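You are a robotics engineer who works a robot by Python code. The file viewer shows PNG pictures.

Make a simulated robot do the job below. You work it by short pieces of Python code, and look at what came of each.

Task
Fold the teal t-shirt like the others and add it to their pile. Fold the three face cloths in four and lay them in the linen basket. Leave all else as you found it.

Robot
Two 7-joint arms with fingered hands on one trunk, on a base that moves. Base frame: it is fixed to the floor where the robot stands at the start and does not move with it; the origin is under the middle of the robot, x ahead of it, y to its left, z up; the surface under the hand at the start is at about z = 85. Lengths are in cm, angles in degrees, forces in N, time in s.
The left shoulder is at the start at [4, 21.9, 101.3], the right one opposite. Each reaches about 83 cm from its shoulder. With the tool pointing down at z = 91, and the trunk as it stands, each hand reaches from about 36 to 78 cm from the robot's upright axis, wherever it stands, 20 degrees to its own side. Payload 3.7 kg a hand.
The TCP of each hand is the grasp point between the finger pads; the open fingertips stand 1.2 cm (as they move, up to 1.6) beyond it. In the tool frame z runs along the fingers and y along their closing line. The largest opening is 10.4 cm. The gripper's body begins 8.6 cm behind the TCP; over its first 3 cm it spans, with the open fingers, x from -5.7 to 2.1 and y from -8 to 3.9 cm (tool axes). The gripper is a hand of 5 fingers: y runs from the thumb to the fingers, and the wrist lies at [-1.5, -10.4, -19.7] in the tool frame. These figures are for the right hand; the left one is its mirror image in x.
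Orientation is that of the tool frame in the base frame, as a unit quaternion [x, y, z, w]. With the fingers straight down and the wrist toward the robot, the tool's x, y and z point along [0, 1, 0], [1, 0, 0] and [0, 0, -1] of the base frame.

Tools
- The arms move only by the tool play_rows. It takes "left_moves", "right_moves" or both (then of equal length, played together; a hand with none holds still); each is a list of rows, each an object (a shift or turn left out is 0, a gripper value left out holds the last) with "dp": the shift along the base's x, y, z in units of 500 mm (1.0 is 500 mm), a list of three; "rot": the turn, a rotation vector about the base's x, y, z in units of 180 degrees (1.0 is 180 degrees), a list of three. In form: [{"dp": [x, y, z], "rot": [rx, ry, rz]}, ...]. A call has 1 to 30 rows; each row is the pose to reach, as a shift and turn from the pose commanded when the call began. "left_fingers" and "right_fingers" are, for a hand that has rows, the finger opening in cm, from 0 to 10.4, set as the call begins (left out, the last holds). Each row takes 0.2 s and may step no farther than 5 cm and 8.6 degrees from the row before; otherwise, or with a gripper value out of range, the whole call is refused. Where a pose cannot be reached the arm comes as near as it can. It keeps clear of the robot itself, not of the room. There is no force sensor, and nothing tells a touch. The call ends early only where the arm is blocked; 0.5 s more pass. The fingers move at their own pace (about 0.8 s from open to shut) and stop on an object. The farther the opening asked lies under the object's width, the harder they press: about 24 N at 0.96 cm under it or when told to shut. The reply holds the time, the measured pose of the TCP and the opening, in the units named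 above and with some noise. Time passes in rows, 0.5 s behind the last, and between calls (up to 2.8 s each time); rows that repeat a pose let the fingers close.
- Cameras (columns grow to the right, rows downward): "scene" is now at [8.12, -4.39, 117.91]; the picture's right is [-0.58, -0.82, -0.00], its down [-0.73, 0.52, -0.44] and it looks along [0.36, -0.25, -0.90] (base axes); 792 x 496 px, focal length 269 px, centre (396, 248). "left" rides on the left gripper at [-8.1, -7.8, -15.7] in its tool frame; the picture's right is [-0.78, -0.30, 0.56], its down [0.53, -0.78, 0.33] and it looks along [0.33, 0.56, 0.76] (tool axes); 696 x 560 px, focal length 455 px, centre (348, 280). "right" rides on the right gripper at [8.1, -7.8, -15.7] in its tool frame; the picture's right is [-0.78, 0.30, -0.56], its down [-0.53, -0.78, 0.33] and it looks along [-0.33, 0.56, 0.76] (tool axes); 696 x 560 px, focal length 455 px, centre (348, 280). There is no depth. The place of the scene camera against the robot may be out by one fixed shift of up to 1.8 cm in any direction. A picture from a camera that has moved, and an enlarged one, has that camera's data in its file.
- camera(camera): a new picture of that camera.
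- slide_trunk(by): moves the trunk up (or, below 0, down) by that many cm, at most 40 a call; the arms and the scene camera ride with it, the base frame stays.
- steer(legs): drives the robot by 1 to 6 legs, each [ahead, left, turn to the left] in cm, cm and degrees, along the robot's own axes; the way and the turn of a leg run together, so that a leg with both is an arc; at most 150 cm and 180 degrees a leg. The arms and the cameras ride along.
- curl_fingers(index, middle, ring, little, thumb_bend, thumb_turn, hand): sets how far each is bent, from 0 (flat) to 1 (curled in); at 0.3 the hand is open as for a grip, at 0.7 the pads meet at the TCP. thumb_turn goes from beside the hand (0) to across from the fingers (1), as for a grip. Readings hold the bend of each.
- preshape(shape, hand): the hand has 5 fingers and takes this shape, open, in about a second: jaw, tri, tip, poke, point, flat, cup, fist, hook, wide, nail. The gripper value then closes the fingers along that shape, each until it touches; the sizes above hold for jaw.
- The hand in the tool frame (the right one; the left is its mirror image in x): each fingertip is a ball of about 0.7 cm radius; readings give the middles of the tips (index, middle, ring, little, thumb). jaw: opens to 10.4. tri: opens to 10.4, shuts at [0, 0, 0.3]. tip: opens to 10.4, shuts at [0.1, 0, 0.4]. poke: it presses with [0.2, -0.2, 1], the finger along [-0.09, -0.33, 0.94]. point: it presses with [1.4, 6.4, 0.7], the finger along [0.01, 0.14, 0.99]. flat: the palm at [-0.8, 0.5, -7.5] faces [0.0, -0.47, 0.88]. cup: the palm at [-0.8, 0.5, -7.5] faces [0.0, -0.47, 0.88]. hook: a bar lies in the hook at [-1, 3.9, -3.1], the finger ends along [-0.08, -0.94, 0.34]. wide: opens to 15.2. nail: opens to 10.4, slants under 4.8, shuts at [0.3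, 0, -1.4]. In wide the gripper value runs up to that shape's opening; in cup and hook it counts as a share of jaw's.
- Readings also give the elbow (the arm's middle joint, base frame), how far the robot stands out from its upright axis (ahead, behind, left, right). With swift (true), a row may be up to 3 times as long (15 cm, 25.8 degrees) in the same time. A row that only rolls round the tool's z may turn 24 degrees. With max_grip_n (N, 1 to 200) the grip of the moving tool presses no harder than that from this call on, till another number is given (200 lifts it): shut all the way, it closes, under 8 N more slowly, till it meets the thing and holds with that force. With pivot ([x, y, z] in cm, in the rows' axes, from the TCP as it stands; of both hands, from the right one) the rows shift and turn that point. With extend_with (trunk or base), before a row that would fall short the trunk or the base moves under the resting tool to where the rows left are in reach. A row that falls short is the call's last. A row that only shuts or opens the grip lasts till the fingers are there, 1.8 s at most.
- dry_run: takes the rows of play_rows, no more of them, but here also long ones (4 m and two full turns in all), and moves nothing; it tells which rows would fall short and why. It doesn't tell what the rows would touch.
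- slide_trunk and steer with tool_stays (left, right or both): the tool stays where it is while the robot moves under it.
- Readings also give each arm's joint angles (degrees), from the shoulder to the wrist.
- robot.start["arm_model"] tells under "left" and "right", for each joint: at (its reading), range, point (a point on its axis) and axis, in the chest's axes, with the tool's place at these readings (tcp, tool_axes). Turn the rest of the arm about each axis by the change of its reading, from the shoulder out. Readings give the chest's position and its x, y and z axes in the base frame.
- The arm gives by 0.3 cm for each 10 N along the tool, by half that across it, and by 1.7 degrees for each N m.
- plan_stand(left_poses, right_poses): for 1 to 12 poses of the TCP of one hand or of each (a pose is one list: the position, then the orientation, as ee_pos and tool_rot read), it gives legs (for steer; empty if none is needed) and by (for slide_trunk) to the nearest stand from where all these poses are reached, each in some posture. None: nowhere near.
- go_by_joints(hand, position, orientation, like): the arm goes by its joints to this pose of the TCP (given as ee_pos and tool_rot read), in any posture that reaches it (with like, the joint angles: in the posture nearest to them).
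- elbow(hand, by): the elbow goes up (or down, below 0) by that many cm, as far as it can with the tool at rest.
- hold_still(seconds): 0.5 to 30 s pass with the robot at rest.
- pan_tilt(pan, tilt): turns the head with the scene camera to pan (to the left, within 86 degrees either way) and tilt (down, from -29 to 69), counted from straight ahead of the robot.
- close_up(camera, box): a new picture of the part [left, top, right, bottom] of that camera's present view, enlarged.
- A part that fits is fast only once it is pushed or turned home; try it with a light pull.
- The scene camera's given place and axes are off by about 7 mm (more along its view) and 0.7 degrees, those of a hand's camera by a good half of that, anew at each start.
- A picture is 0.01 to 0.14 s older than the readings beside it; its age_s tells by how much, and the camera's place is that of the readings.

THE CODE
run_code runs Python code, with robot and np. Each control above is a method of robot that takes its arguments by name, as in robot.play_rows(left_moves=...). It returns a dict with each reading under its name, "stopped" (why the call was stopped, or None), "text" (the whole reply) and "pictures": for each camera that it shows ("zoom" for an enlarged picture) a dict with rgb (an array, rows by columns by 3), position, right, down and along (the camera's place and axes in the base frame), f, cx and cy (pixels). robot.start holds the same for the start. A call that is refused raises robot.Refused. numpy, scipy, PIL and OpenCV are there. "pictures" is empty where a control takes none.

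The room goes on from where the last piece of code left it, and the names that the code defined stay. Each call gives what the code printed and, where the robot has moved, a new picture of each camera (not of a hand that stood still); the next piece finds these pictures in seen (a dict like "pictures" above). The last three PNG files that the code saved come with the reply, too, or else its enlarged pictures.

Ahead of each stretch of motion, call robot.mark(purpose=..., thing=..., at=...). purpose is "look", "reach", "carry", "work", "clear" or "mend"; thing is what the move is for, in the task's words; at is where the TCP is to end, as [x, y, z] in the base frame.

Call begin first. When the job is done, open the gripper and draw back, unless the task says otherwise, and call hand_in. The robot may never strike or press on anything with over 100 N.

Request:
begin()

```text
The code runs in /workdir/runs/start0.
t: 0.0
left_ee_pos: [51.66, 7.54, 96.74]
left_tool_rot: [0.707, 0.707, 0.0, -0.001]
left_finger_gap: 10.36
left_shape: jaw
left_bend: [0.3, 0.3, 0.3, 0.3, 0.3, 0.97]
left_fingertips: [[-0.59, 5.77, 0.34], [1.09, 5.84, 0.41], [2.85, 6.05, 0.04], [4.29, 5.74, -1.91], [0.03, -5.91, 0.27]]
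left_joint angles: [80.1, 18.1, -46.6, 100.5, 46.1, -115.2, 54.4]
left_elbow: [34.25, 30.47, 97.13]
right_ee_pos: [38.61, -30.32, 101.74]
right_tool_rot: [0.707, 0.707, 0.0, 0.0]
right_finger_gap: 10.36
right_shape: jaw
right_bend: [0.3, 0.3, 0.3, 0.3, 0.3, 0.97]
right_fingertips: [[0.51, 5.85, 0.29], [-1.12, 5.88, 0.33], [-2.77, 5.87, -0.01], [-4.33, 5.72, -1.86], [0.04, -5.88, 0.17]]
right_joint angles: [5.9, 121.7, 20.9, 122.5, 106.7, -64.5, 43.0]
right_elbow: [4.14, -48.87, 118.51]
trunk travel left (down, up): [-25.0, 22.1]
robot x, y, heading: [0.11, 0.13, -0.1]
stands out: [59.3, 41.9, 37.4, 56.6]
chest position: [0.07, -0.18, 101.33]
chest axes: [[1.0, 0.0, -0.0009], [0.0, 1.0, 0.0012], [0.0009, -0.0012, 1.0]]
head pan, tilt: [-35.2, 63.8]
at 0 s; pictures: scene, right, left
```

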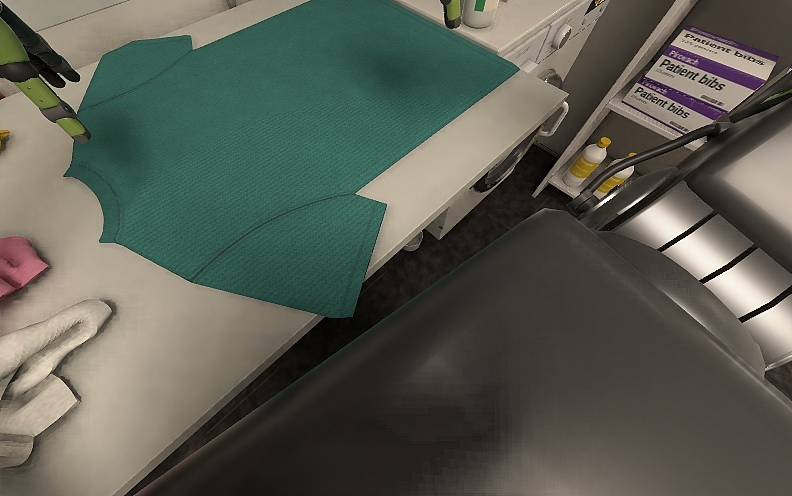

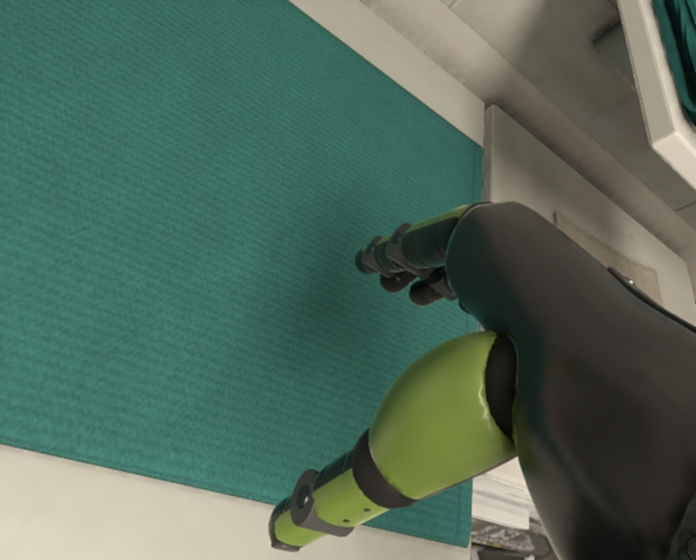

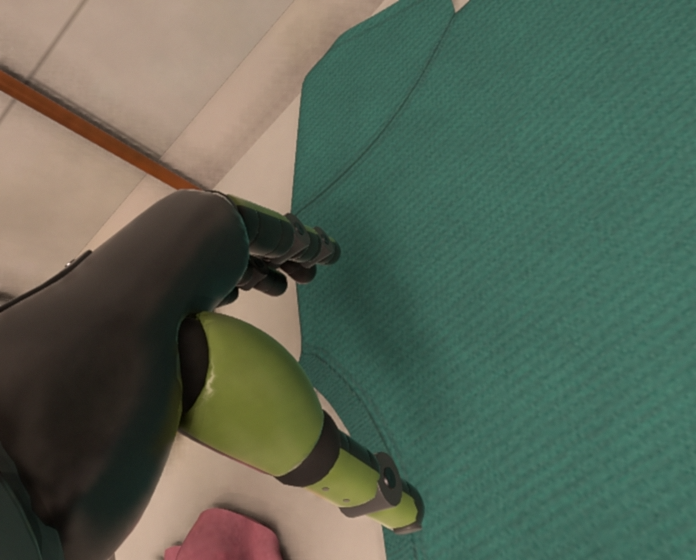

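```python
import numpy as np
from PIL import Image
print(robot.start.keys())
print(robot.start['arm_model'])
def save(p,name,scale=1):
    im=Image.fromarray(np.asarray(p['rgb']).astype(np.uint8))
    if scale!=1: im=im.resize((int(im.width*scale),int(im.height*scale)),Image.LANCZOS)
    im.save(name)
P={}
P['s0']=robot.start['pictures']['scene']
robot.mark(purpose="look",thing="table, pile, face cloths and basket",at=[51.66,7.54,96.74])
r=robot.pan_tilt(pan=0,tilt=35)
print(r['text'])
P['s1']=r['pictures']['scene'] if 'scene' in r['pictures'] else robot.camera(camera='scene')['pictures']['scene']
save(P['s1'],'s1.png',2)
```

```text
dict_keys(['stopped', 'text', 't', 'left_ee_pos', 'left_tool_rot', 'left_finger_gap', 'left_shape', 'left_bend', 'left_fingertips', 'left_joint angles', 'left_elbow', 'right_ee_pos', 'right_tool_rot', 'right_finger_gap', 'right_shape', 'right_bend', 'right_fingertips', 'right_joint angles', 'right_elbow', 'trunk travel left (down, up)', 'robot x, y, heading', 'stands out', 'chest position', 'chest axes', 'head pan, tilt', 'pictures', 'arm_model'])
{'left': {'at': [80.08, 18.07, -46.64, 100.45, 46.1, -115.16, 54.43], 'range': [[-66.0, 170.0], [-23.0, 147.0], [-147.0, 147.0], [2.0, 144.0], [-164.0, 164.0], [-115.0, 115.0], [-172.0, 172.0]], 'point': [[3.91, 15.18, 0.04], [3.91, 22.04, 0.04], [12.82, 24.98, -1.52], [34.3, 30.49, -3.87], [37.8, 23.96, 2.2], [41.07, 9.32, 15.3], [44.38, 9.31, 10.91]], 'axis': [[0.0, -1.0, 0.0012], [0.1714, 0.0012, 0.9852], [-0.9366, -0.3099, 0.1633], [0.0851, -0.6536, -0.752], [-0.1643, 0.7353, -0.6576], [-0.6491, -0.5825, -0.4892], [-0.6024, 0.001, 0.7982]], 'slides': [False, False, False, False, False, False, False], 'tcp': [51.53, 7.79, -4.42], 'tool_axes': [[-0.0002, 1.0, -0.0015], [1.0, 0.0002, 0.0007], [0.0007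, -0.0015, -1.0]]}, 'right': {'at': [5.87, 121.69, 20.89, 122.53, 106.66, -64.53, 43.0], 'range': [[-66.0, 170.0], [-23.0, 147.0], [-147.0, 147.0], [2.0, 144.0], [-164.0, 164.0], [-115.0, 115.0], [-172.0, 172.0]], 'point': [[3.91, -14.94, 0.08], [3.91, -21.79, 0.09], [3.39, -29.88, 5.07], [3.98, -48.39, 17.49], [12.23, -43.85, 19.31], [27.88, -31.6, 20.38], [31.19, -31.6, 15.99]], 'axis': [[0.0, -1.0, 0.0012], [-0.9947, -0.0001, -0.1031], [-0.0542, -0.8503, 0.5235], [-0.4367, 0.4916, 0.7534], [0.7862, 0.6156, 0.054], [0.5441, -0.731, 0.4118], [0.6027, -0.001, -0.798]], 'slides': [False, False, False, False, False, False, False], 'tcp': [38.35, -30.12, 0.67], 'tool_axes': [[0.0002, 1.0, -0.0011], [1.0, -0.0002, 0.0011], [0.0011, -0.0011, -1.0]]}}
t: 1.4
left_ee_pos: [51.74, 7.48, 96.6]
left_tool_rot: [0.707, 0.707, 0.0, -0.001]
left_finger_gap: 10.36
left_shape: jaw
left_bend: [0.3, 0.3, 0.3, 0.3, 0.3, 0.97]
left_fingertips: [[-0.59, 5.77, 0.34], [1.09, 5.84, 0.41], [2.85, 6.05, 0.04], [4.29, 5.74, -1.91], [0.03, -5.91, 0.27]]
left_joint angles: [80.1, 17.9, -46.7, 100.3, 46.1, -115.2, 54.4]
left_elbow: [34.42, 30.32, 97.53]
right_ee_pos: [38.57, -30.51, 101.71]
right_tool_rot: [0.707, 0.707, 0.0, -0.001]
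right_finger_gap: 10.36
right_shape: jaw
right_bend: [0.3, 0.3, 0.3, 0.3, 0.3, 0.97]
right_fingertips: [[0.51, 5.85, 0.29], [-1.12, 5.88, 0.33], [-2.77, 5.87, -0.01], [-4.33, 5.72, -1.86], [0.04, -5.88, 0.17]]
right_joint angles: [5.9, 121.6, 20.8, 122.5, 106.7, -64.6, 42.9]
right_elbow: [4.16, -48.54, 118.57]
trunk travel left (down, up): [-25.0, 22.1]
robot x, y, heading: [0.11, 0.13, -0.1]
stands out: [59.3, 41.9, 37.4, 56.7]
chest position: [0.07, -0.18, 101.33]
chest axes: [[1.0, 0.0, -0.0009], [0.0, 1.0, 0.0012], [0.0009, -0.0012, 1.0]]
head pan, tilt: [0.0, 35.0]
at 1 s; pictures: scene, s1.png
```

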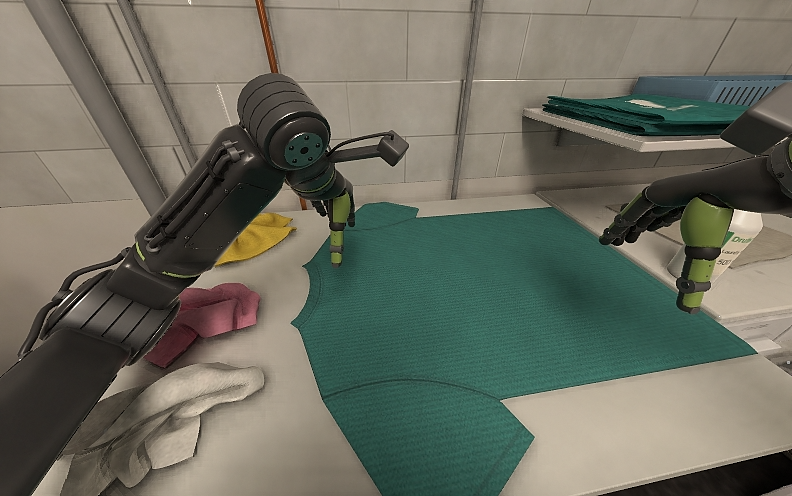

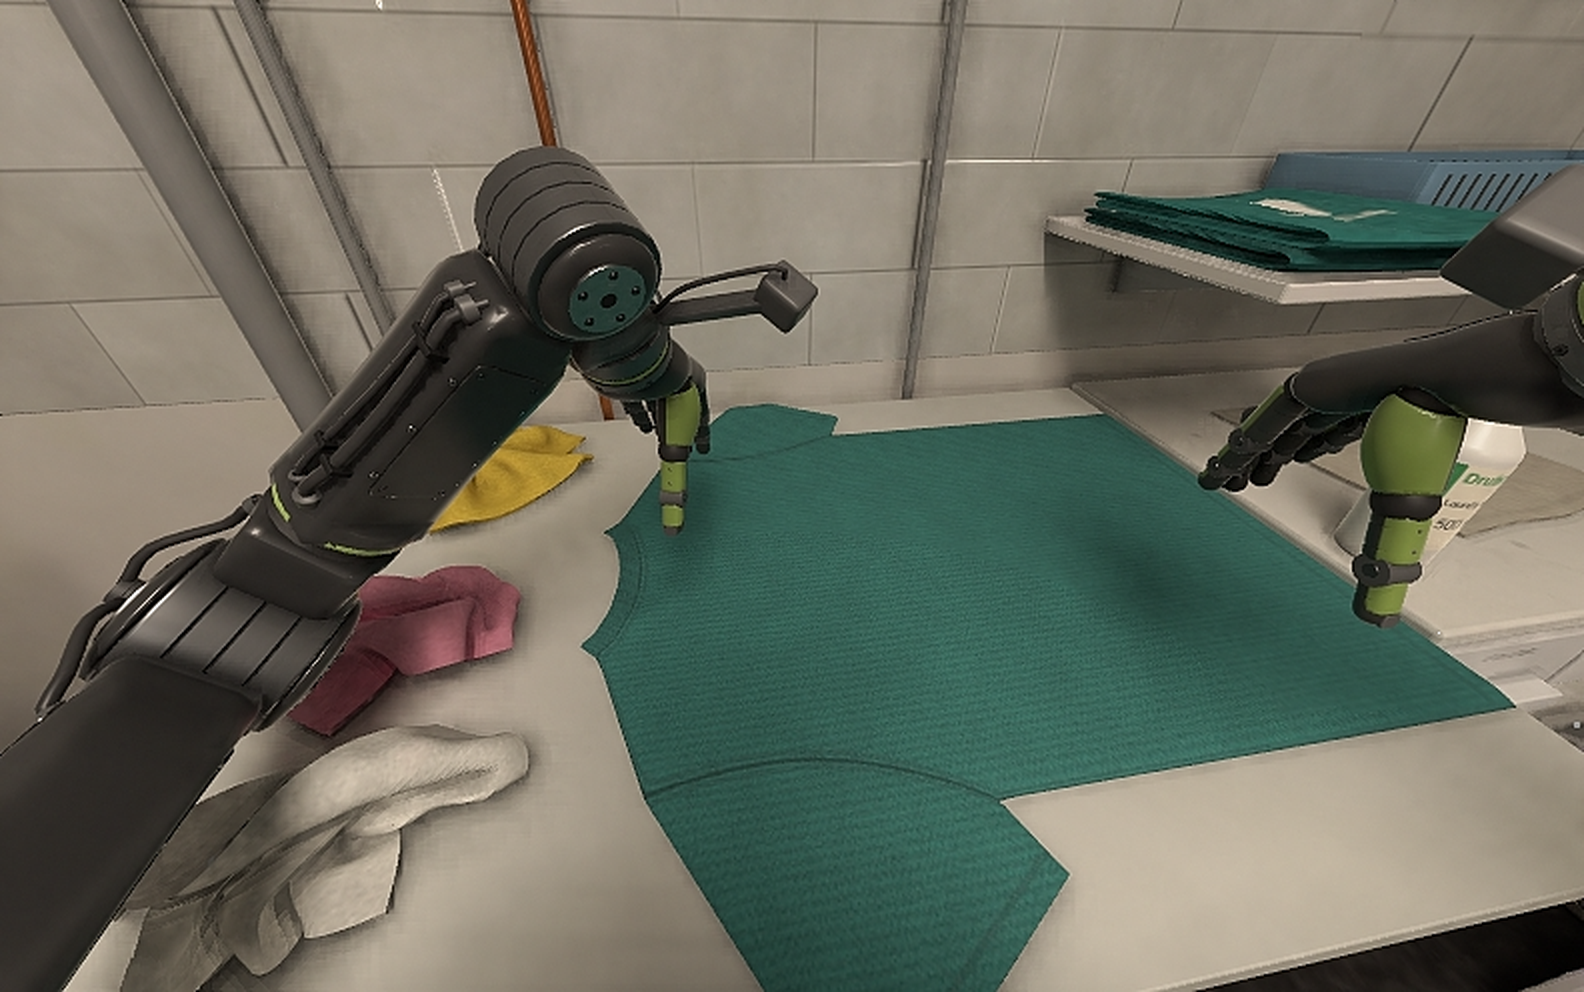

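```python
def cam(p): return {k:(np.round(p[k],3) if k!='rgb' else None) for k in p}
print(cam(P['s1']))
r=robot.pan_tilt(pan=-40,tilt=15)
P['s2']=r['pictures']['scene']; save(P['s2'],'s2.png',2); print(cam(P['s2']))
z=robot.close_up(camera='scene',box=[250,100,550,290]); save(z['pictures']['zoom'],'z.png')
r=robot.pan_tilt(pan=40,tilt=45)
P['s3']=r['pictures']['scene']; save(P['s3'],'s3.png',2); print(cam(P['s3']))
```

```text
{'position': array([ 13.06,  -0.14, 122.63]), 'right': array([ 0.   , -1.   , -0.001]), 'down': array([-0.574,  0.001, -0.819]), 'along': array([ 0.819,  0.001, -0.574]), 'f': np.float64(269.0), 'cx': np.float64(396.0), 'cy': np.float64(248.0), 'age_s': np.float64(0.016), 'rgb': None}
Traceback (most recent call last):
  File "code2", line 5, in <module>
    P['s2']=r['pictures']['scene']; save(P['s2'],'s2.png',2); print(cam(P['s2']))
            ~~~~~~~~~~~~~^^^^^^^^^
KeyError: 'scene'
at 3 s; pictures: scene
```

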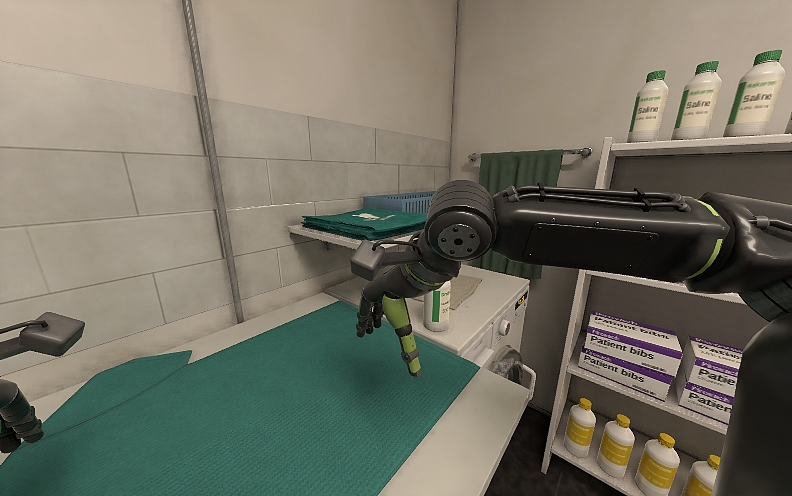

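```python
def snap(c='scene'): return robot.camera(camera=c)['pictures'][c]
def zoom(box,c='scene'): return robot.close_up(camera=c,box=box)['pictures']['zoom']
P['s2']=snap(); print(cam(P['s2']))
P['z2']=zoom([280,170,450,276]); save(P['z2'],'z.png'); print(cam(P['z2']))
r=robot.pan_tilt(pan=45,tilt=45)
P['s3']=snap(); save(P['s3'],'s3.png',2); print(cam(P['s3']))
```

```text
{'position': array([ 11.21,  -7.78, 126.63]), 'right': array([-0.643, -0.766, -0.   ]), 'down': array([-0.2  ,  0.168, -0.965]), 'along': array([ 0.74 , -0.62 , -0.261]), 'f': np.float64(269.0), 'cx': np.float64(396.0), 'cy': np.float64(248.0), 'age_s': np.float64(0.02), 'rgb': None}
{'position': array([ 11.21,  -7.78, 126.63]), 'right': array([-0.643, -0.766, -0.   ]), 'down': array([-0.2  ,  0.168, -0.965]), 'along': array([ 0.74 , -0.62 , -0.261]), 'f': np.float64(1253.3), 'cx': np.float64(540.4), 'cy': np.float64(364.5), 'age_s': np.float64(0.02), 'rgb': None}
{'position': array([  9.17,   6.92, 120.8 ]), 'right': array([ 0.707, -0.707, -0.002]), 'down': array([-0.501, -0.499, -0.707]), 'along': array([ 0.5  ,  0.501, -0.707]), 'f': np.float64(269.0), 'cx': np.float64(396.0), 'cy': np.float64(248.0), 'age_s': np.float64(0.044), 'rgb': None}
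at 5 s; pictures: scene, z.png, s3.png
```

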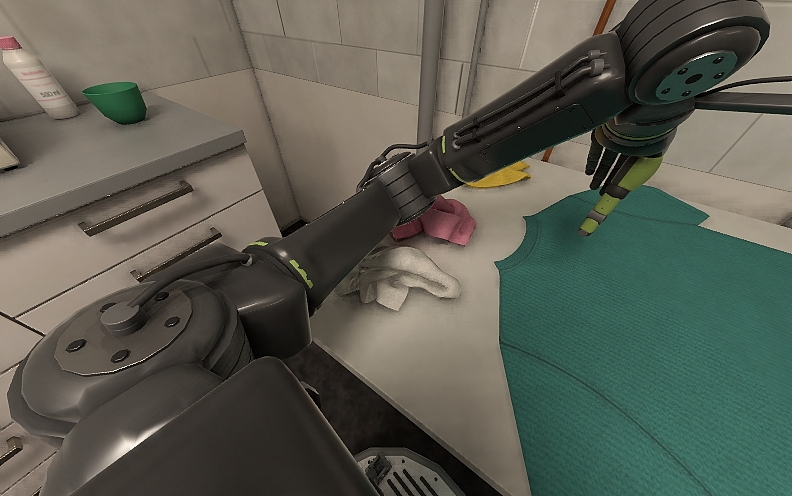

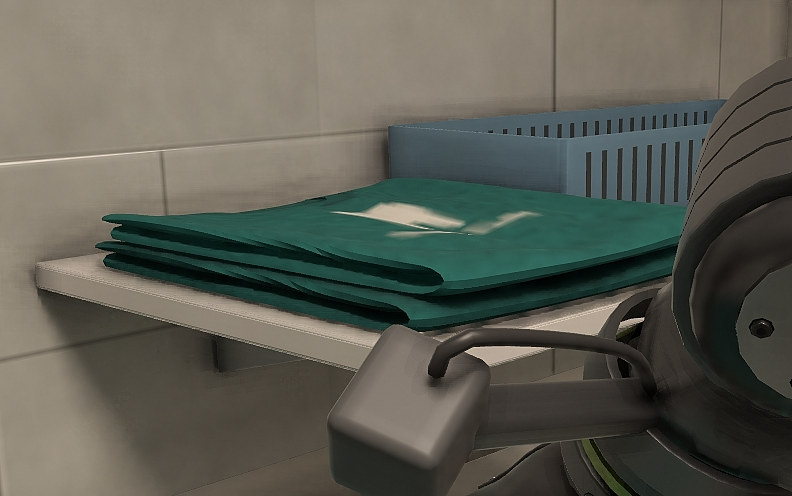

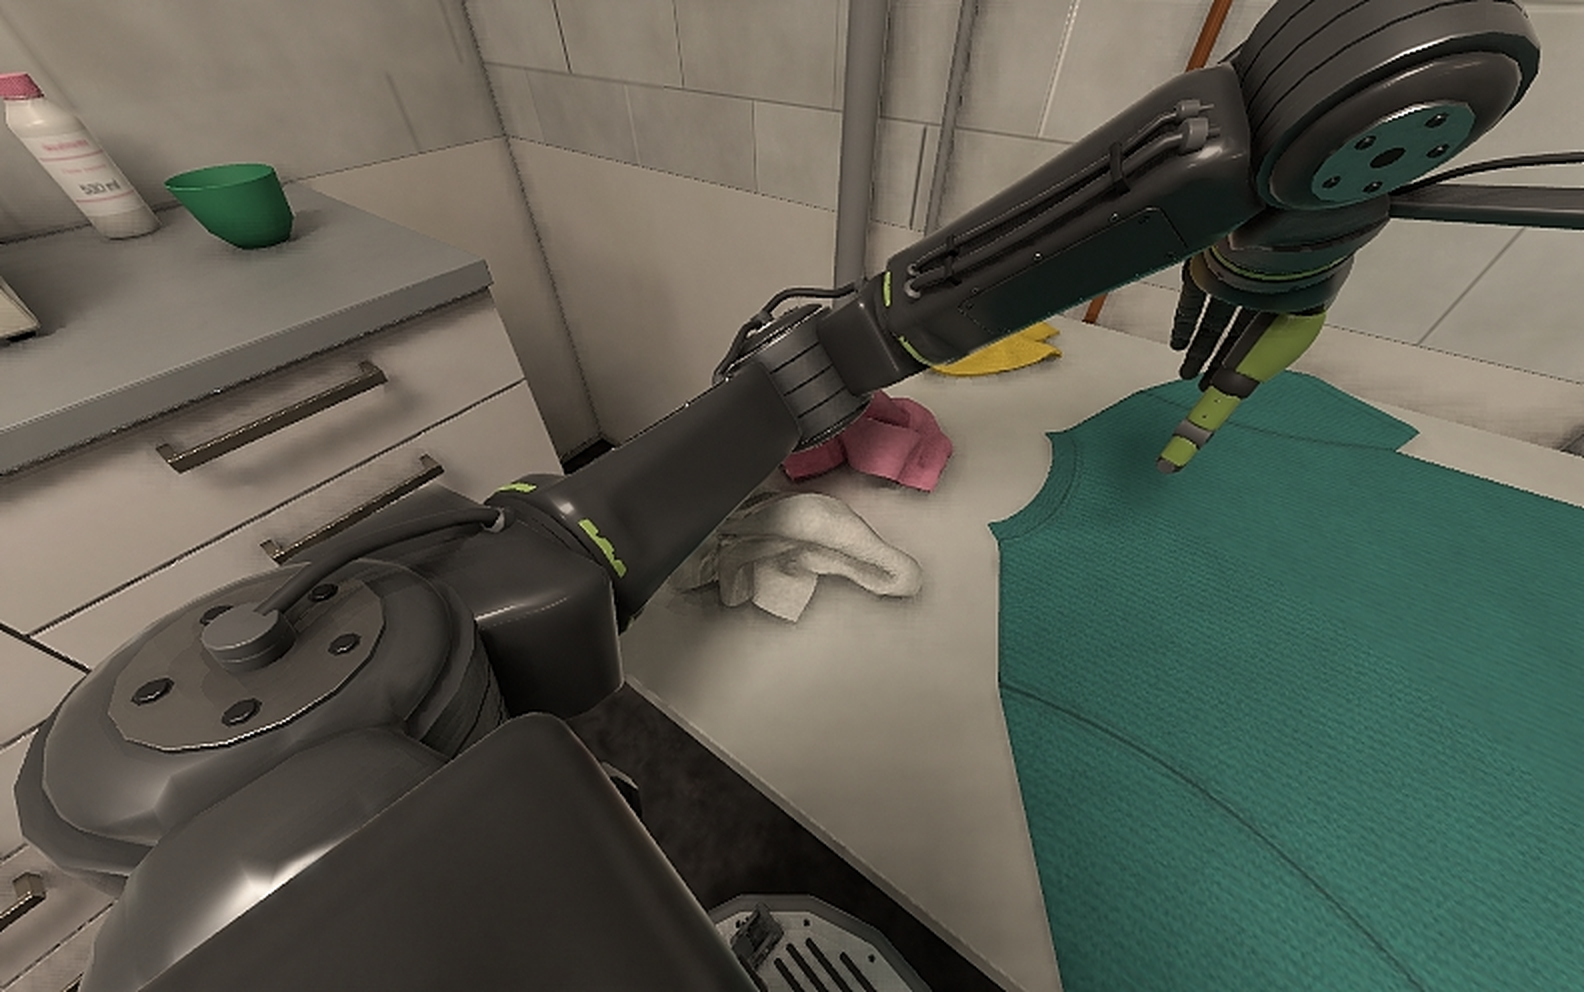

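```python
def ray(p,u,v):
    d=np.array(p['along'])+np.array(p['right'])*(u-p['cx'])/p['f']+np.array(p['down'])*(v-p['cy'])/p['f']
    return np.array(p['position'],float),d/np.linalg.norm(d)
def onz(p,u,v,z=85):
    o,d=ray(p,u,v); return np.round(o+d*(z-o[2])/d[2],1)
def proj(p,X):
    d=np.array(X,float)-np.array(p['position']); a=d@p['along']
    return np.array([p['cx']+p['f']*(d@p['right'])/a,p['cy']+p['f']*(d@p['down'])/a])
def tri(*obs):
    A=np.zeros((3,3));b=np.zeros(3);L=[]
    for p,u,v in obs:
        o,d=ray(p,u,v);M=np.eye(3)-np.outer(d,d);A+=M;b+=M@o;L.append((o,M))
    X=np.linalg.solve(A,b)
    return np.round(X,1),[round(float(np.linalg.norm(M@(X-o))),2) for o,M in L]
import cv2
def ortho(p,xr,yr,z=85,s=10,name=None,grid=5):
    # top view: up=+x, left=+y
    xs=np.arange(xr[1],xr[0],-1/s); ys=np.arange(yr[1],yr[0],-1/s)
    Y,X=np.meshgrid(ys,xs)
    D=np.stack([X,Y,np.full_like(X,z)],-1)-np.array(p['position'])
    a=D@np.array(p['along']); a=np.where(a>0.5,a,np.nan)
    U=p['cx']+p['f']*(D@np.array(p['right']))/a; V=p['cy']+p['f']*(D@np.array(p['down']))/a
    U=np.nan_to_num(U,nan=-10);V=np.nan_to_num(V,nan=-10)
    im=cv2.remap(np.ascontiguousarray(np.asarray(p['rgb']).astype(np.uint8)),(U-0.5).astype(np.float32),(V-0.5).astype(np.float32),cv2.INTER_CUBIC)
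    if grid:
        ov=im.copy()
        for x in np.arange(np.ceil(xr[0]/grid)*grid,xr[1],grid):
            r_=int(round((xr[1]-x)*s)); cv2.line(ov,(0,r_),(im.shape[1],r_),(255,255,0),1)
        for y in np.arange(np.ceil(yr[0]/grid)*grid,yr[1],grid):
            c_=int(round((yr[1]-y)*s)); cv2.line(ov,(c_,0),(c_,im.shape[0]),(255,255,0),1)
        im=cv2.addWeighted(im,0.75,ov,0.25,0)
        for x in np.arange(np.ceil(xr[0]/grid)*grid,xr[1],grid):
            r_=int(round((xr[1]-x)*s)); cv2.putText(im,'%g'%x,(2,r_+4),cv2.FONT_HERSHEY_SIMPLEX,0.42,(255,60,60),1,cv2.LINE_AA)
        for y in np.arange(np.ceil(yr[0]/grid)*grid,yr[1],grid):
            c_=int(round((yr[1]-y)*s)); cv2.putText(im,'%g'%y,(c_-10,12),cv2.FONT_HERSHEY_SIMPLEX,0.42,(255,60,60),1,cv2.LINE_AA)
    if name: Image.fromarray(im).save(name)
    return im
ortho(P['s1'],(10,105),(-75,65),name='o1.png');ortho(P['s0'],(10,105),(-75,65),name='o0.png');ortho(P['s3'],(10,105),(-75,65),name='o3.png')
print('shelf corner back',tri((P['s1'],523,111),(P['z2'],37,264)))
print('shelf corner front',tri((P['s1'],643,143),(P['s2'],357,246)))
print('pile top far corner',tri((P['s1'],548,97),(P['z2'],103,217)))
print('pile near top fold',tri((P['s1'],665,116),(P['z2'],441,277)))
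print('basket corner',tri((P['s1'],640,77),(P['z2'],391,125)),tri((P['s1'],715,82),(P['z2'],567,140)))
print('collar',tri((P['s1'],291,323),(P['s0'],101,242),(P['s3'],495,262)),tri((P['s1'],303,266),(P['s0'],63,176),(P['s3'],523,217)))
print('hem',tri((P['s1'],757,353),(P['s0'],520,70),(P['s2'],480,366)))
print('armpit',tri((P['s1'],500,400),(P['s0'],356,194)))
```

```text
shelf corner back (array([ 95.3, -34.9, 111.2]), [0.23, 0.23])
shelf corner front (array([ 48.3, -30.8, 114.7]), [0.67, 0.67])
pile top far corner (array([ 85.2, -35.8, 115.5]), [0.12, 0.12])
pile near top fold (array([ 57.7, -40.7, 115.5]), [0.09, 0.09])
basket corner (array([ 95.7, -63.3, 119. ]), [0.13, 0.13]) (array([ 81.4, -69.2, 118.5]), [0.02, 0.02])
collar (array([40.5, 16.1, 89.2]), [0.12, 0.18, 0.15]) (array([54.4, 18.2, 89.3]), [0.06, 0.17, 0.23])
hem (array([ 36. , -51.2,  88.7]), [0.25, 0.01, 0.24])
armpit (array([ 29.1, -12.7,  89.2]), [0.1, 0.1])
at 5 s; pictures: o1.png, o0.png, o3.png
```

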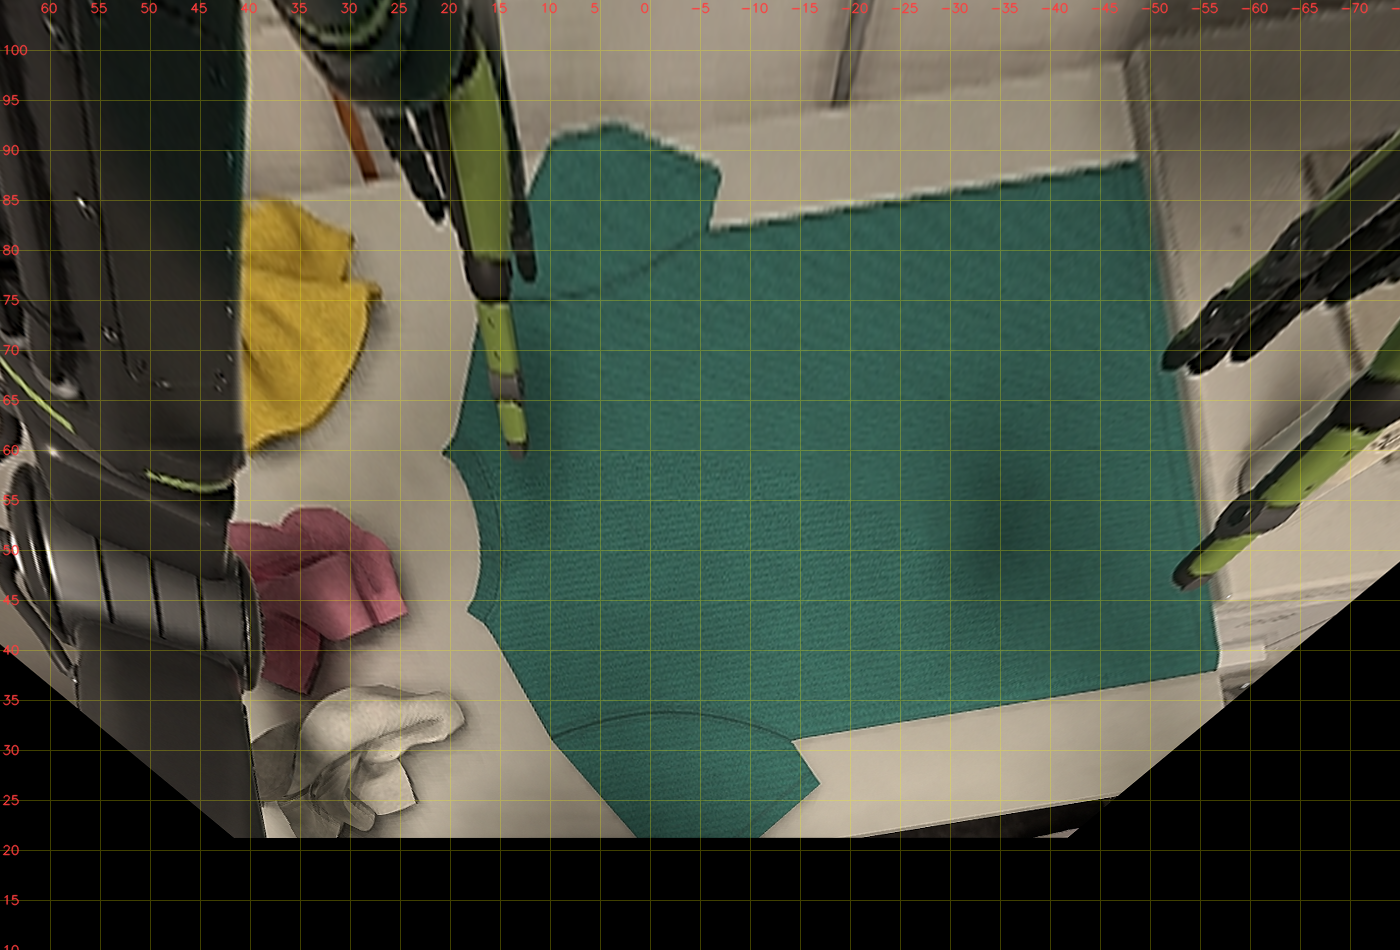

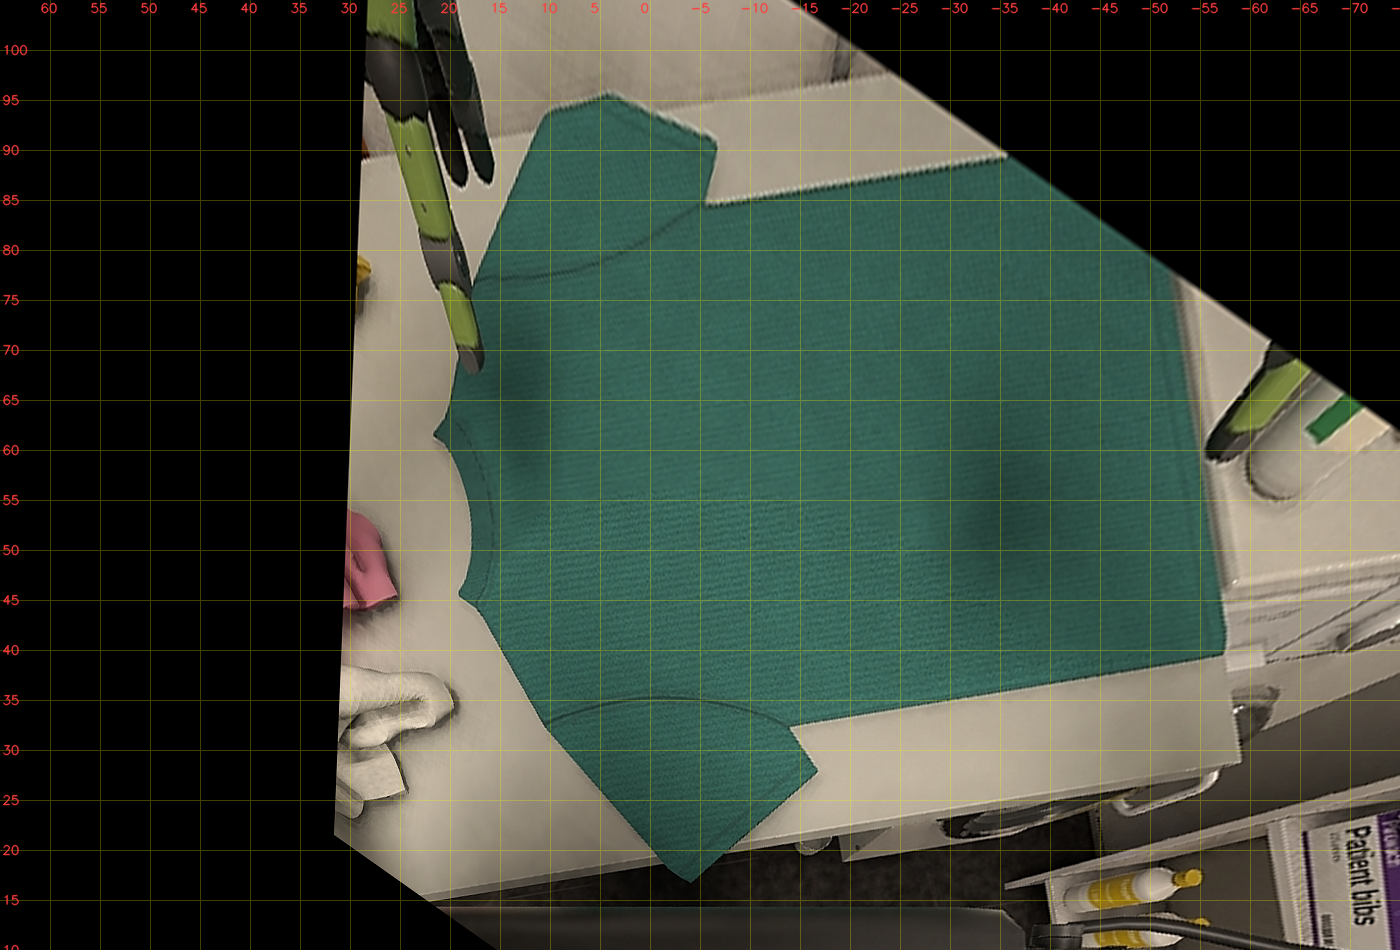

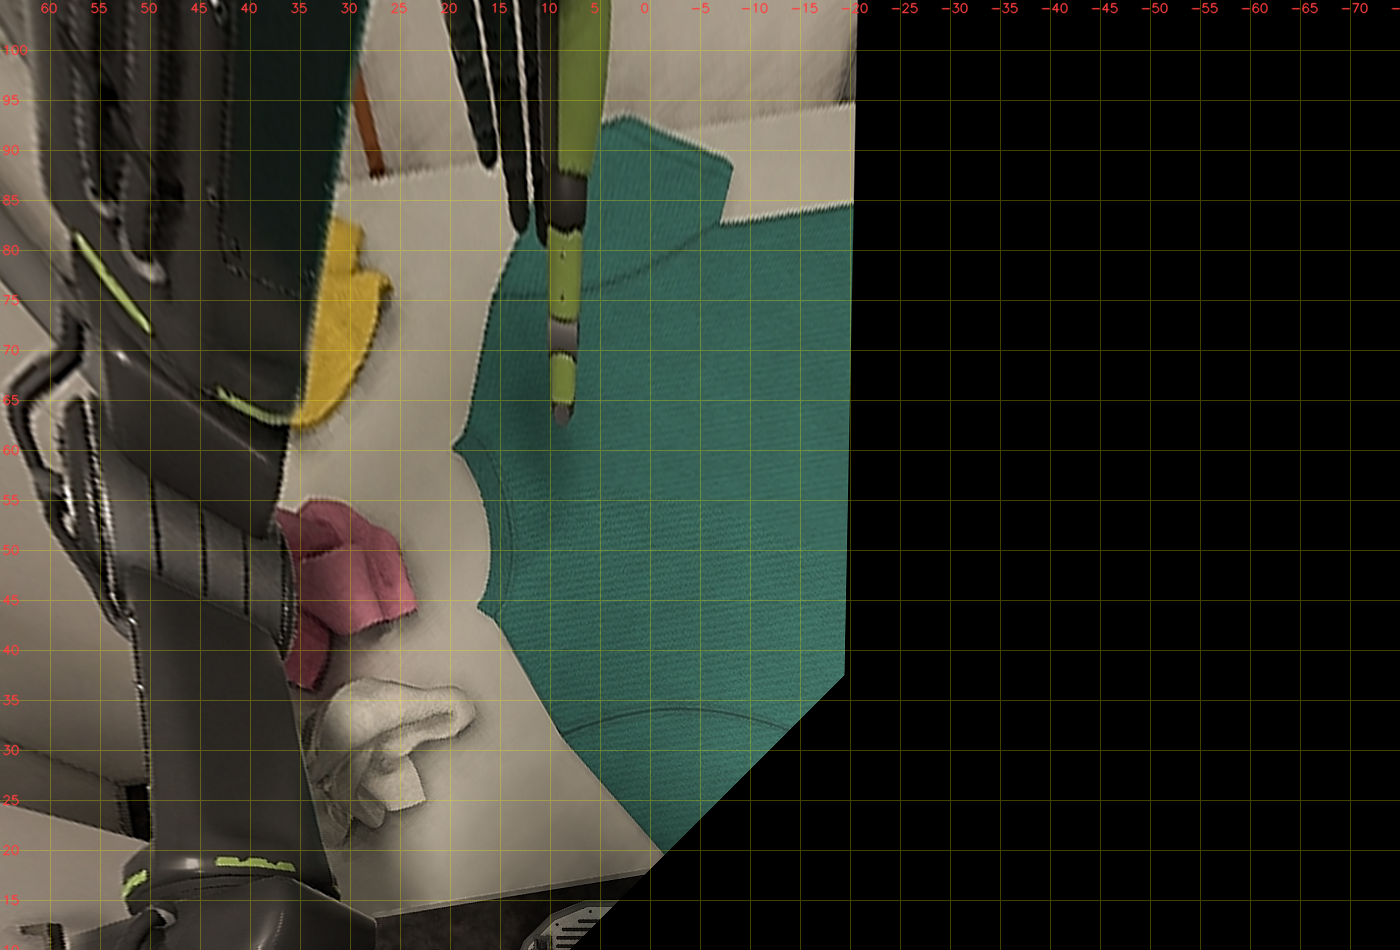

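```python
P['l0']=robot.start['pictures']['left'];P['r0']=robot.start['pictures']['right']
print(cam(P['l0']),cam(P['r0']))
print('far armpit',tri((P['l0'],454.5,14),(P['s1'],416,217)),tri((P['l0'],454.5,14),(P['s0'],192,49)),tri((P['l0'],454.5,14),(P['s3'],698,225)))
print('collar far',tri((P['l0'],301,357),(P['s1'],303,266)),tri((P['l0'],301,357),(P['s0'],63,176)))
print('hem far',tri((P['r0'],483,147),(P['s1'],554,207)),tri((P['r0'],483,147),(P['s2'],337,301)))
print('hem near',tri((P['r0'],470,547),(P['s1'],757,353)),tri((P['r0'],470,547),(P['s0'],520,70)))
for z in (85,87,88,89):
    print(z,onz(P['l0'],301,357,z),onz(P['s1'],303,266,z),onz(P['r0'],470,547,z),onz(P['s1'],757,353,z))
save(P['l0'],'l0.png',2);save(P['r0'],'r0.png',2)
```

```text
{'position': array([ 43.87,  -0.65, 112.23]), 'right': array([-0.297, -0.776, -0.557]), 'down': array([-0.778,  0.535, -0.331]), 'along': array([ 0.554,  0.335, -0.762]), 'f': np.float64(455.0), 'cx': np.float64(348.0), 'cy': np.float64(280.0), 'age_s': np.float64(0.032), 'rgb': None} {'position': array([ 30.73, -22.22, 117.46]), 'right': array([ 0.295, -0.778,  0.555]), 'down': array([-0.778, -0.533, -0.333]), 'along': array([ 0.555, -0.333, -0.762]), 'f': np.float64(455.0), 'cx': np.float64(348.0), 'cy': np.float64(280.0), 'age_s': np.float64(0.023), 'rgb': None}
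far armpit (array([73.6, -5.4, 90. ]), [0.29, 0.29]) (array([73.4, -5.4, 90.1]), [0.24, 0.24]) (array([76.2, -5.9, 88.2]), [0.23, 0.23])
collar far (array([62.6, 21. , 81.9]), [1.22, 1.22]) (array([60.5, 19.6, 85. ]), [1.74, 1.74])
hem far (array([ 87.6, -48.7,  85.2]), [0.43, 0.43]) (array([114.9, -60.6,  70.1]), [1.23, 1.23])
hem near (array([ 37.8, -56. ,  85.4]), [0.08, 0.08]) (array([ 37.5, -54. ,  87.1]), [0.21, 0.21])
85 [60.1 17.5 85. ] [59.8 20.6 85. ] [ 37.9 -56.5  85. ] [ 38.1 -56.5  85. ]
87 [58.9 16.1 87. ] [57.3 19.5 87. ] [ 37.4 -54.4  87. ] [ 36.8 -53.5  87. ]
88 [58.3 15.5 88. ] [56.1 19.  88. ] [ 37.2 -53.4  88. ] [ 36.1 -52.   88. ]
89 [57.7 14.8 89. ] [54.8 18.4 89. ] [ 37.  -52.3  89. ] [ 35.4 -50.5  89. ]
at 5 s; pictures: l0.png, r0.png
```

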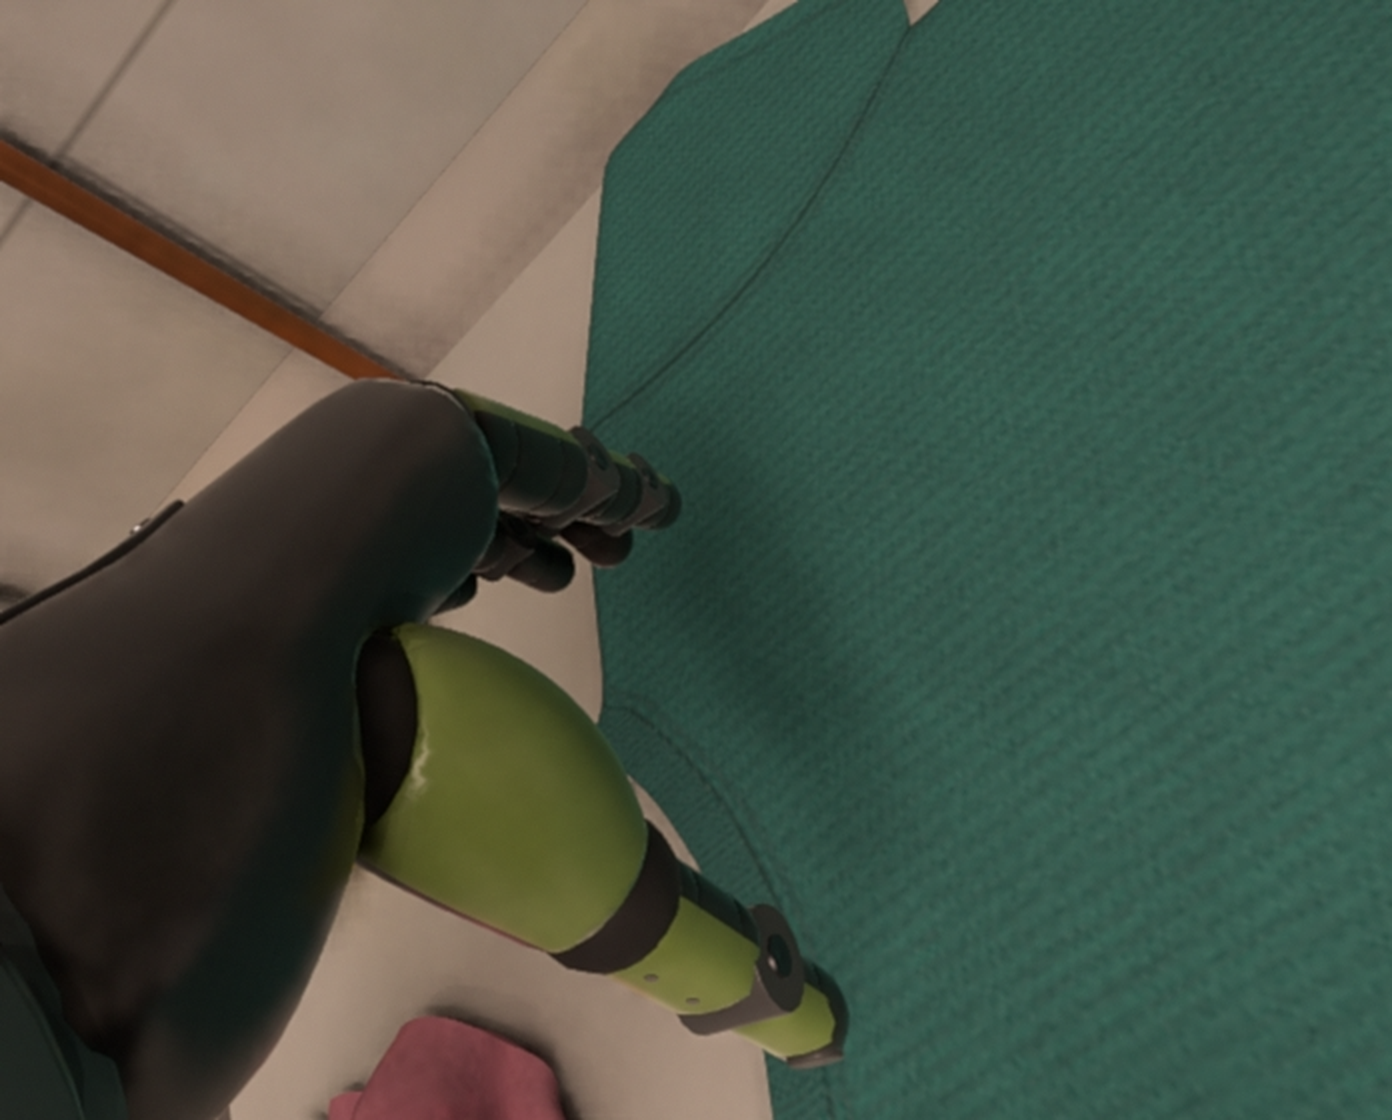

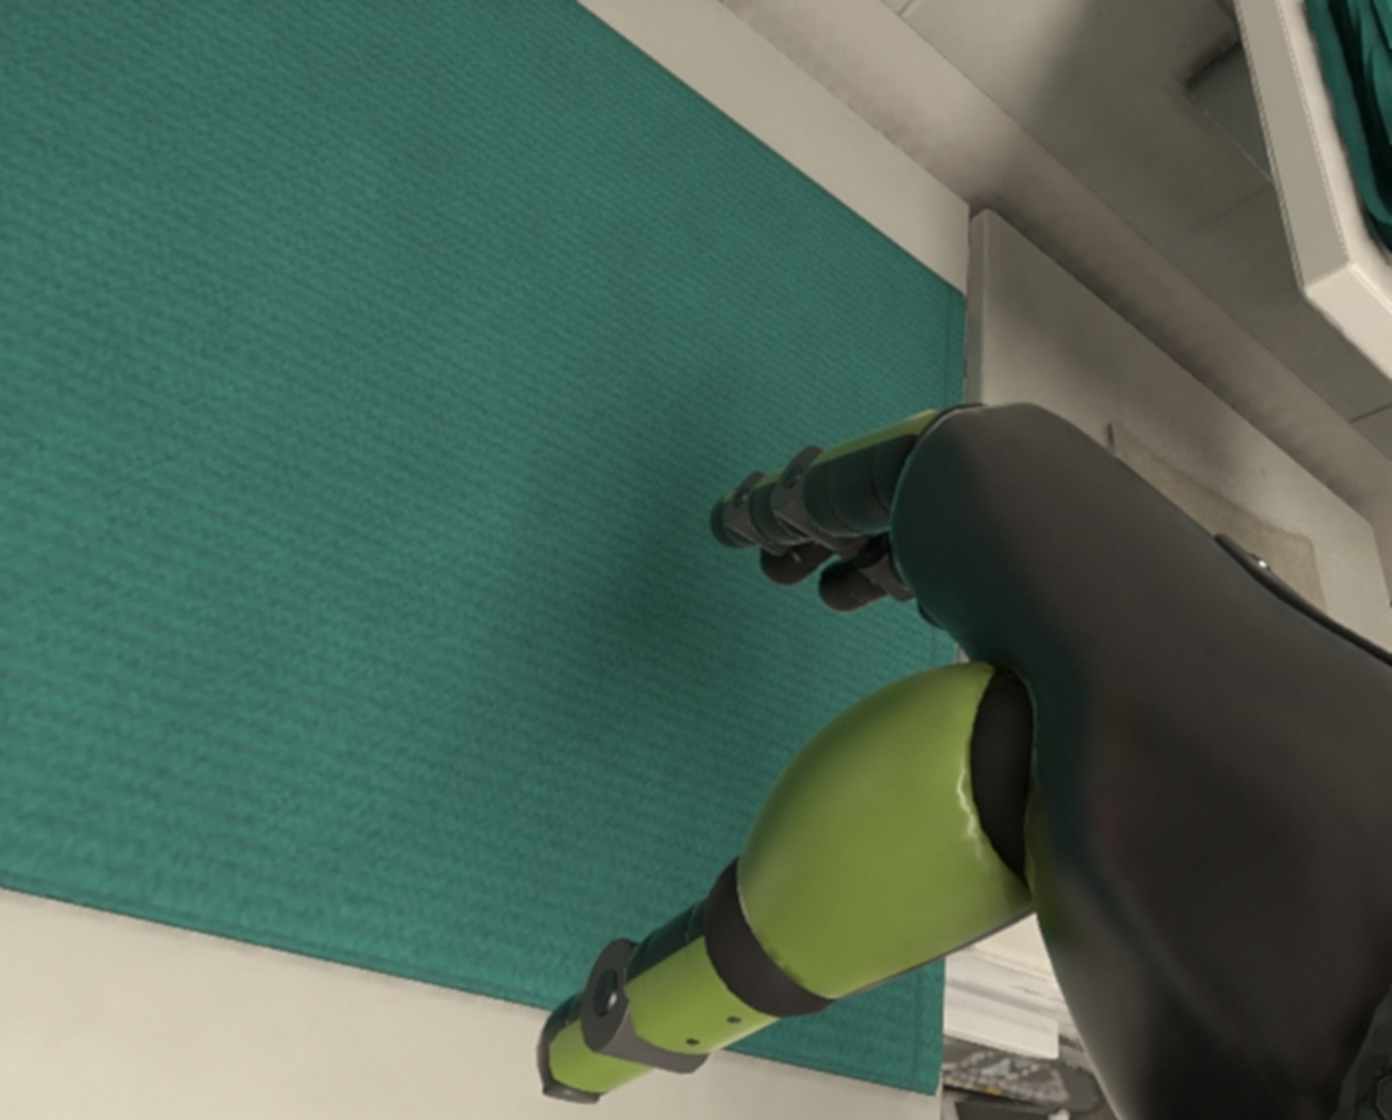

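```python
robot.mark(purpose="look",thing="the pile of folded t-shirts and the linen basket",at=[38.6,-30.3,101.7])
r=robot.slide_trunk(by=21,tool_stays='both'); print(r['text'])
r=robot.pan_tilt(pan=-32,tilt=35)
P['s4']=snap(); save(P['s4'],'s4.png',2); print(cam(P['s4']))
```

```text
t: 8.5
left_ee_pos: [51.65, 7.64, 96.41]
left_tool_rot: [0.707, 0.707, 0.0, -0.001]
left_finger_gap: 10.36
left_shape: jaw
left_bend: [0.3, 0.3, 0.3, 0.3, 0.3, 0.97]
left_fingertips: [[-0.59, 5.77, 0.34], [1.09, 5.84, 0.41], [2.85, 6.05, 0.04], [4.29, 5.74, -1.91], [0.03, -5.91, 0.27]]
left_joint angles: [55.9, 25.4, -58.4, 106.9, 29.4, -94.6, 59.7]
left_elbow: [29.03, 34.05, 106.58]
right_ee_pos: [38.54, -30.39, 101.7]
right_tool_rot: [0.707, 0.707, 0.0, -0.001]
right_finger_gap: 10.36
right_shape: jaw
right_bend: [0.3, 0.3, 0.3, 0.3, 0.3, 0.97]
right_fingertips: [[0.51, 5.85, 0.29], [-1.12, 5.88, 0.33], [-2.77, 5.87, -0.01], [-4.33, 5.72, -1.86], [0.04, -5.88, 0.17]]
right_joint angles: [-17.2, 109.1, 7.1, 137.7, 57.3, -50.4, 70.5]
right_elbow: [9.04, -51.74, 131.58]
trunk travel left (down, up): [-46.0, 1.1]
robot x, y, heading: [0.11, 0.13, -0.1]
stands out: [59.3, 29.9, 41.1, 59.7]
chest position: [0.24, -0.09, 122.04]
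chest axes: [[1.0, 0.0, -0.0019], [0.0, 1.0, 0.0012], [0.0019, -0.0012, 1.0]]
head pan, tilt: [45.0, 45.0]
{'position': array([ 11.55,  -5.98, 143.44]), 'right': array([-0.531, -0.848,  0.   ]), 'down': array([-0.489,  0.306, -0.817]), 'along': array([ 0.692, -0.434, -0.577]), 'f': np.float64(269.0), 'cx': np.float64(396.0), 'cy': np.float64(248.0), 'age_s': np.float64(0.036), 'rgb': None}
at 10 s; pictures: scene, s4.png
```

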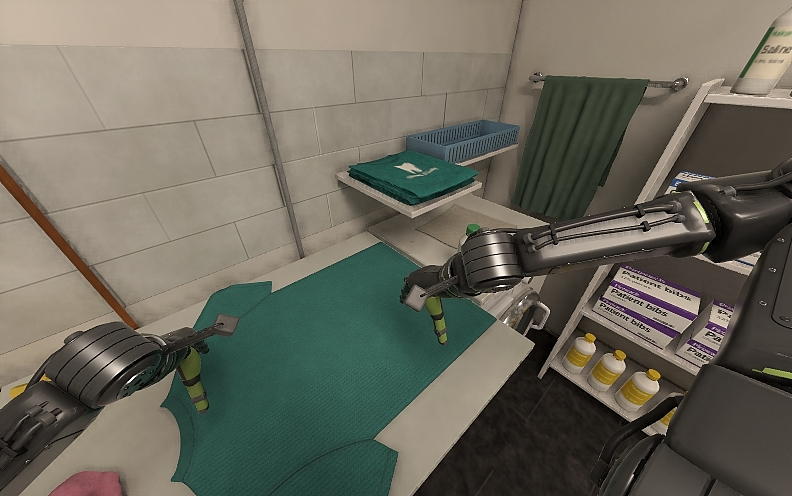

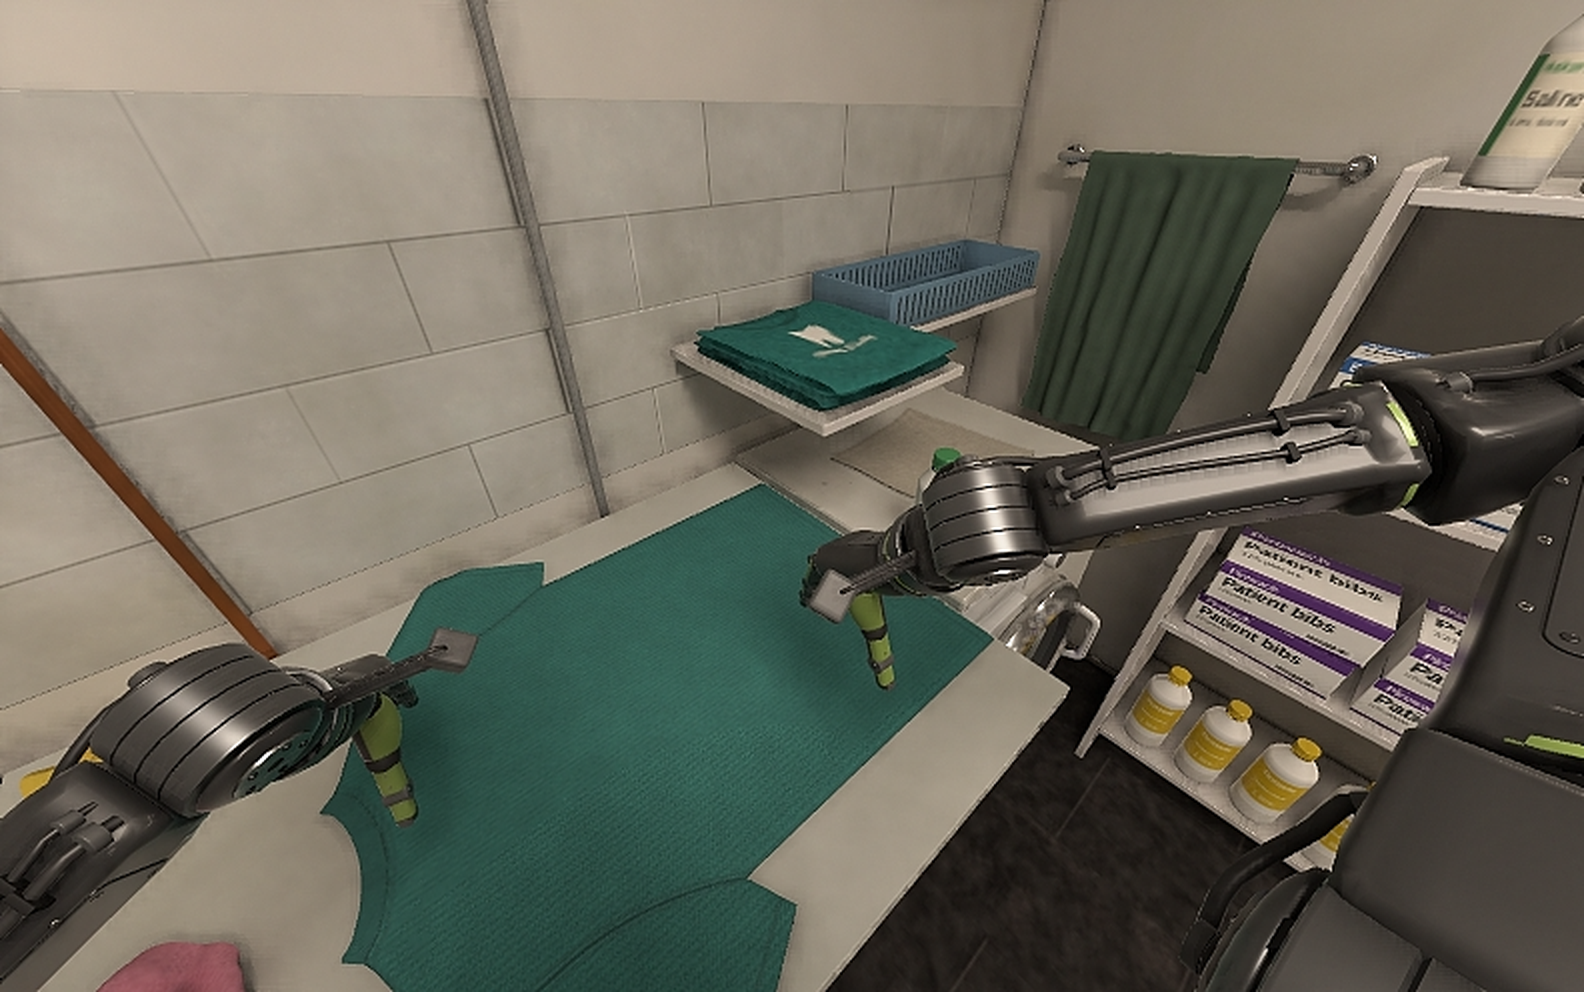

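```python
P['z4']=zoom([330,130,490,230]); save(P['z4'],'z4.png',2)
P['z4b']=zoom([395,100,535,188]); save(P['z4b'],'z4b.png',2)
P['z4c']=zoom([335,150,425,215]); save(P['z4c'],'z4c.png',2)
```

```text
at 10 s; pictures: z4.png, z4b.png, z4c.png
```

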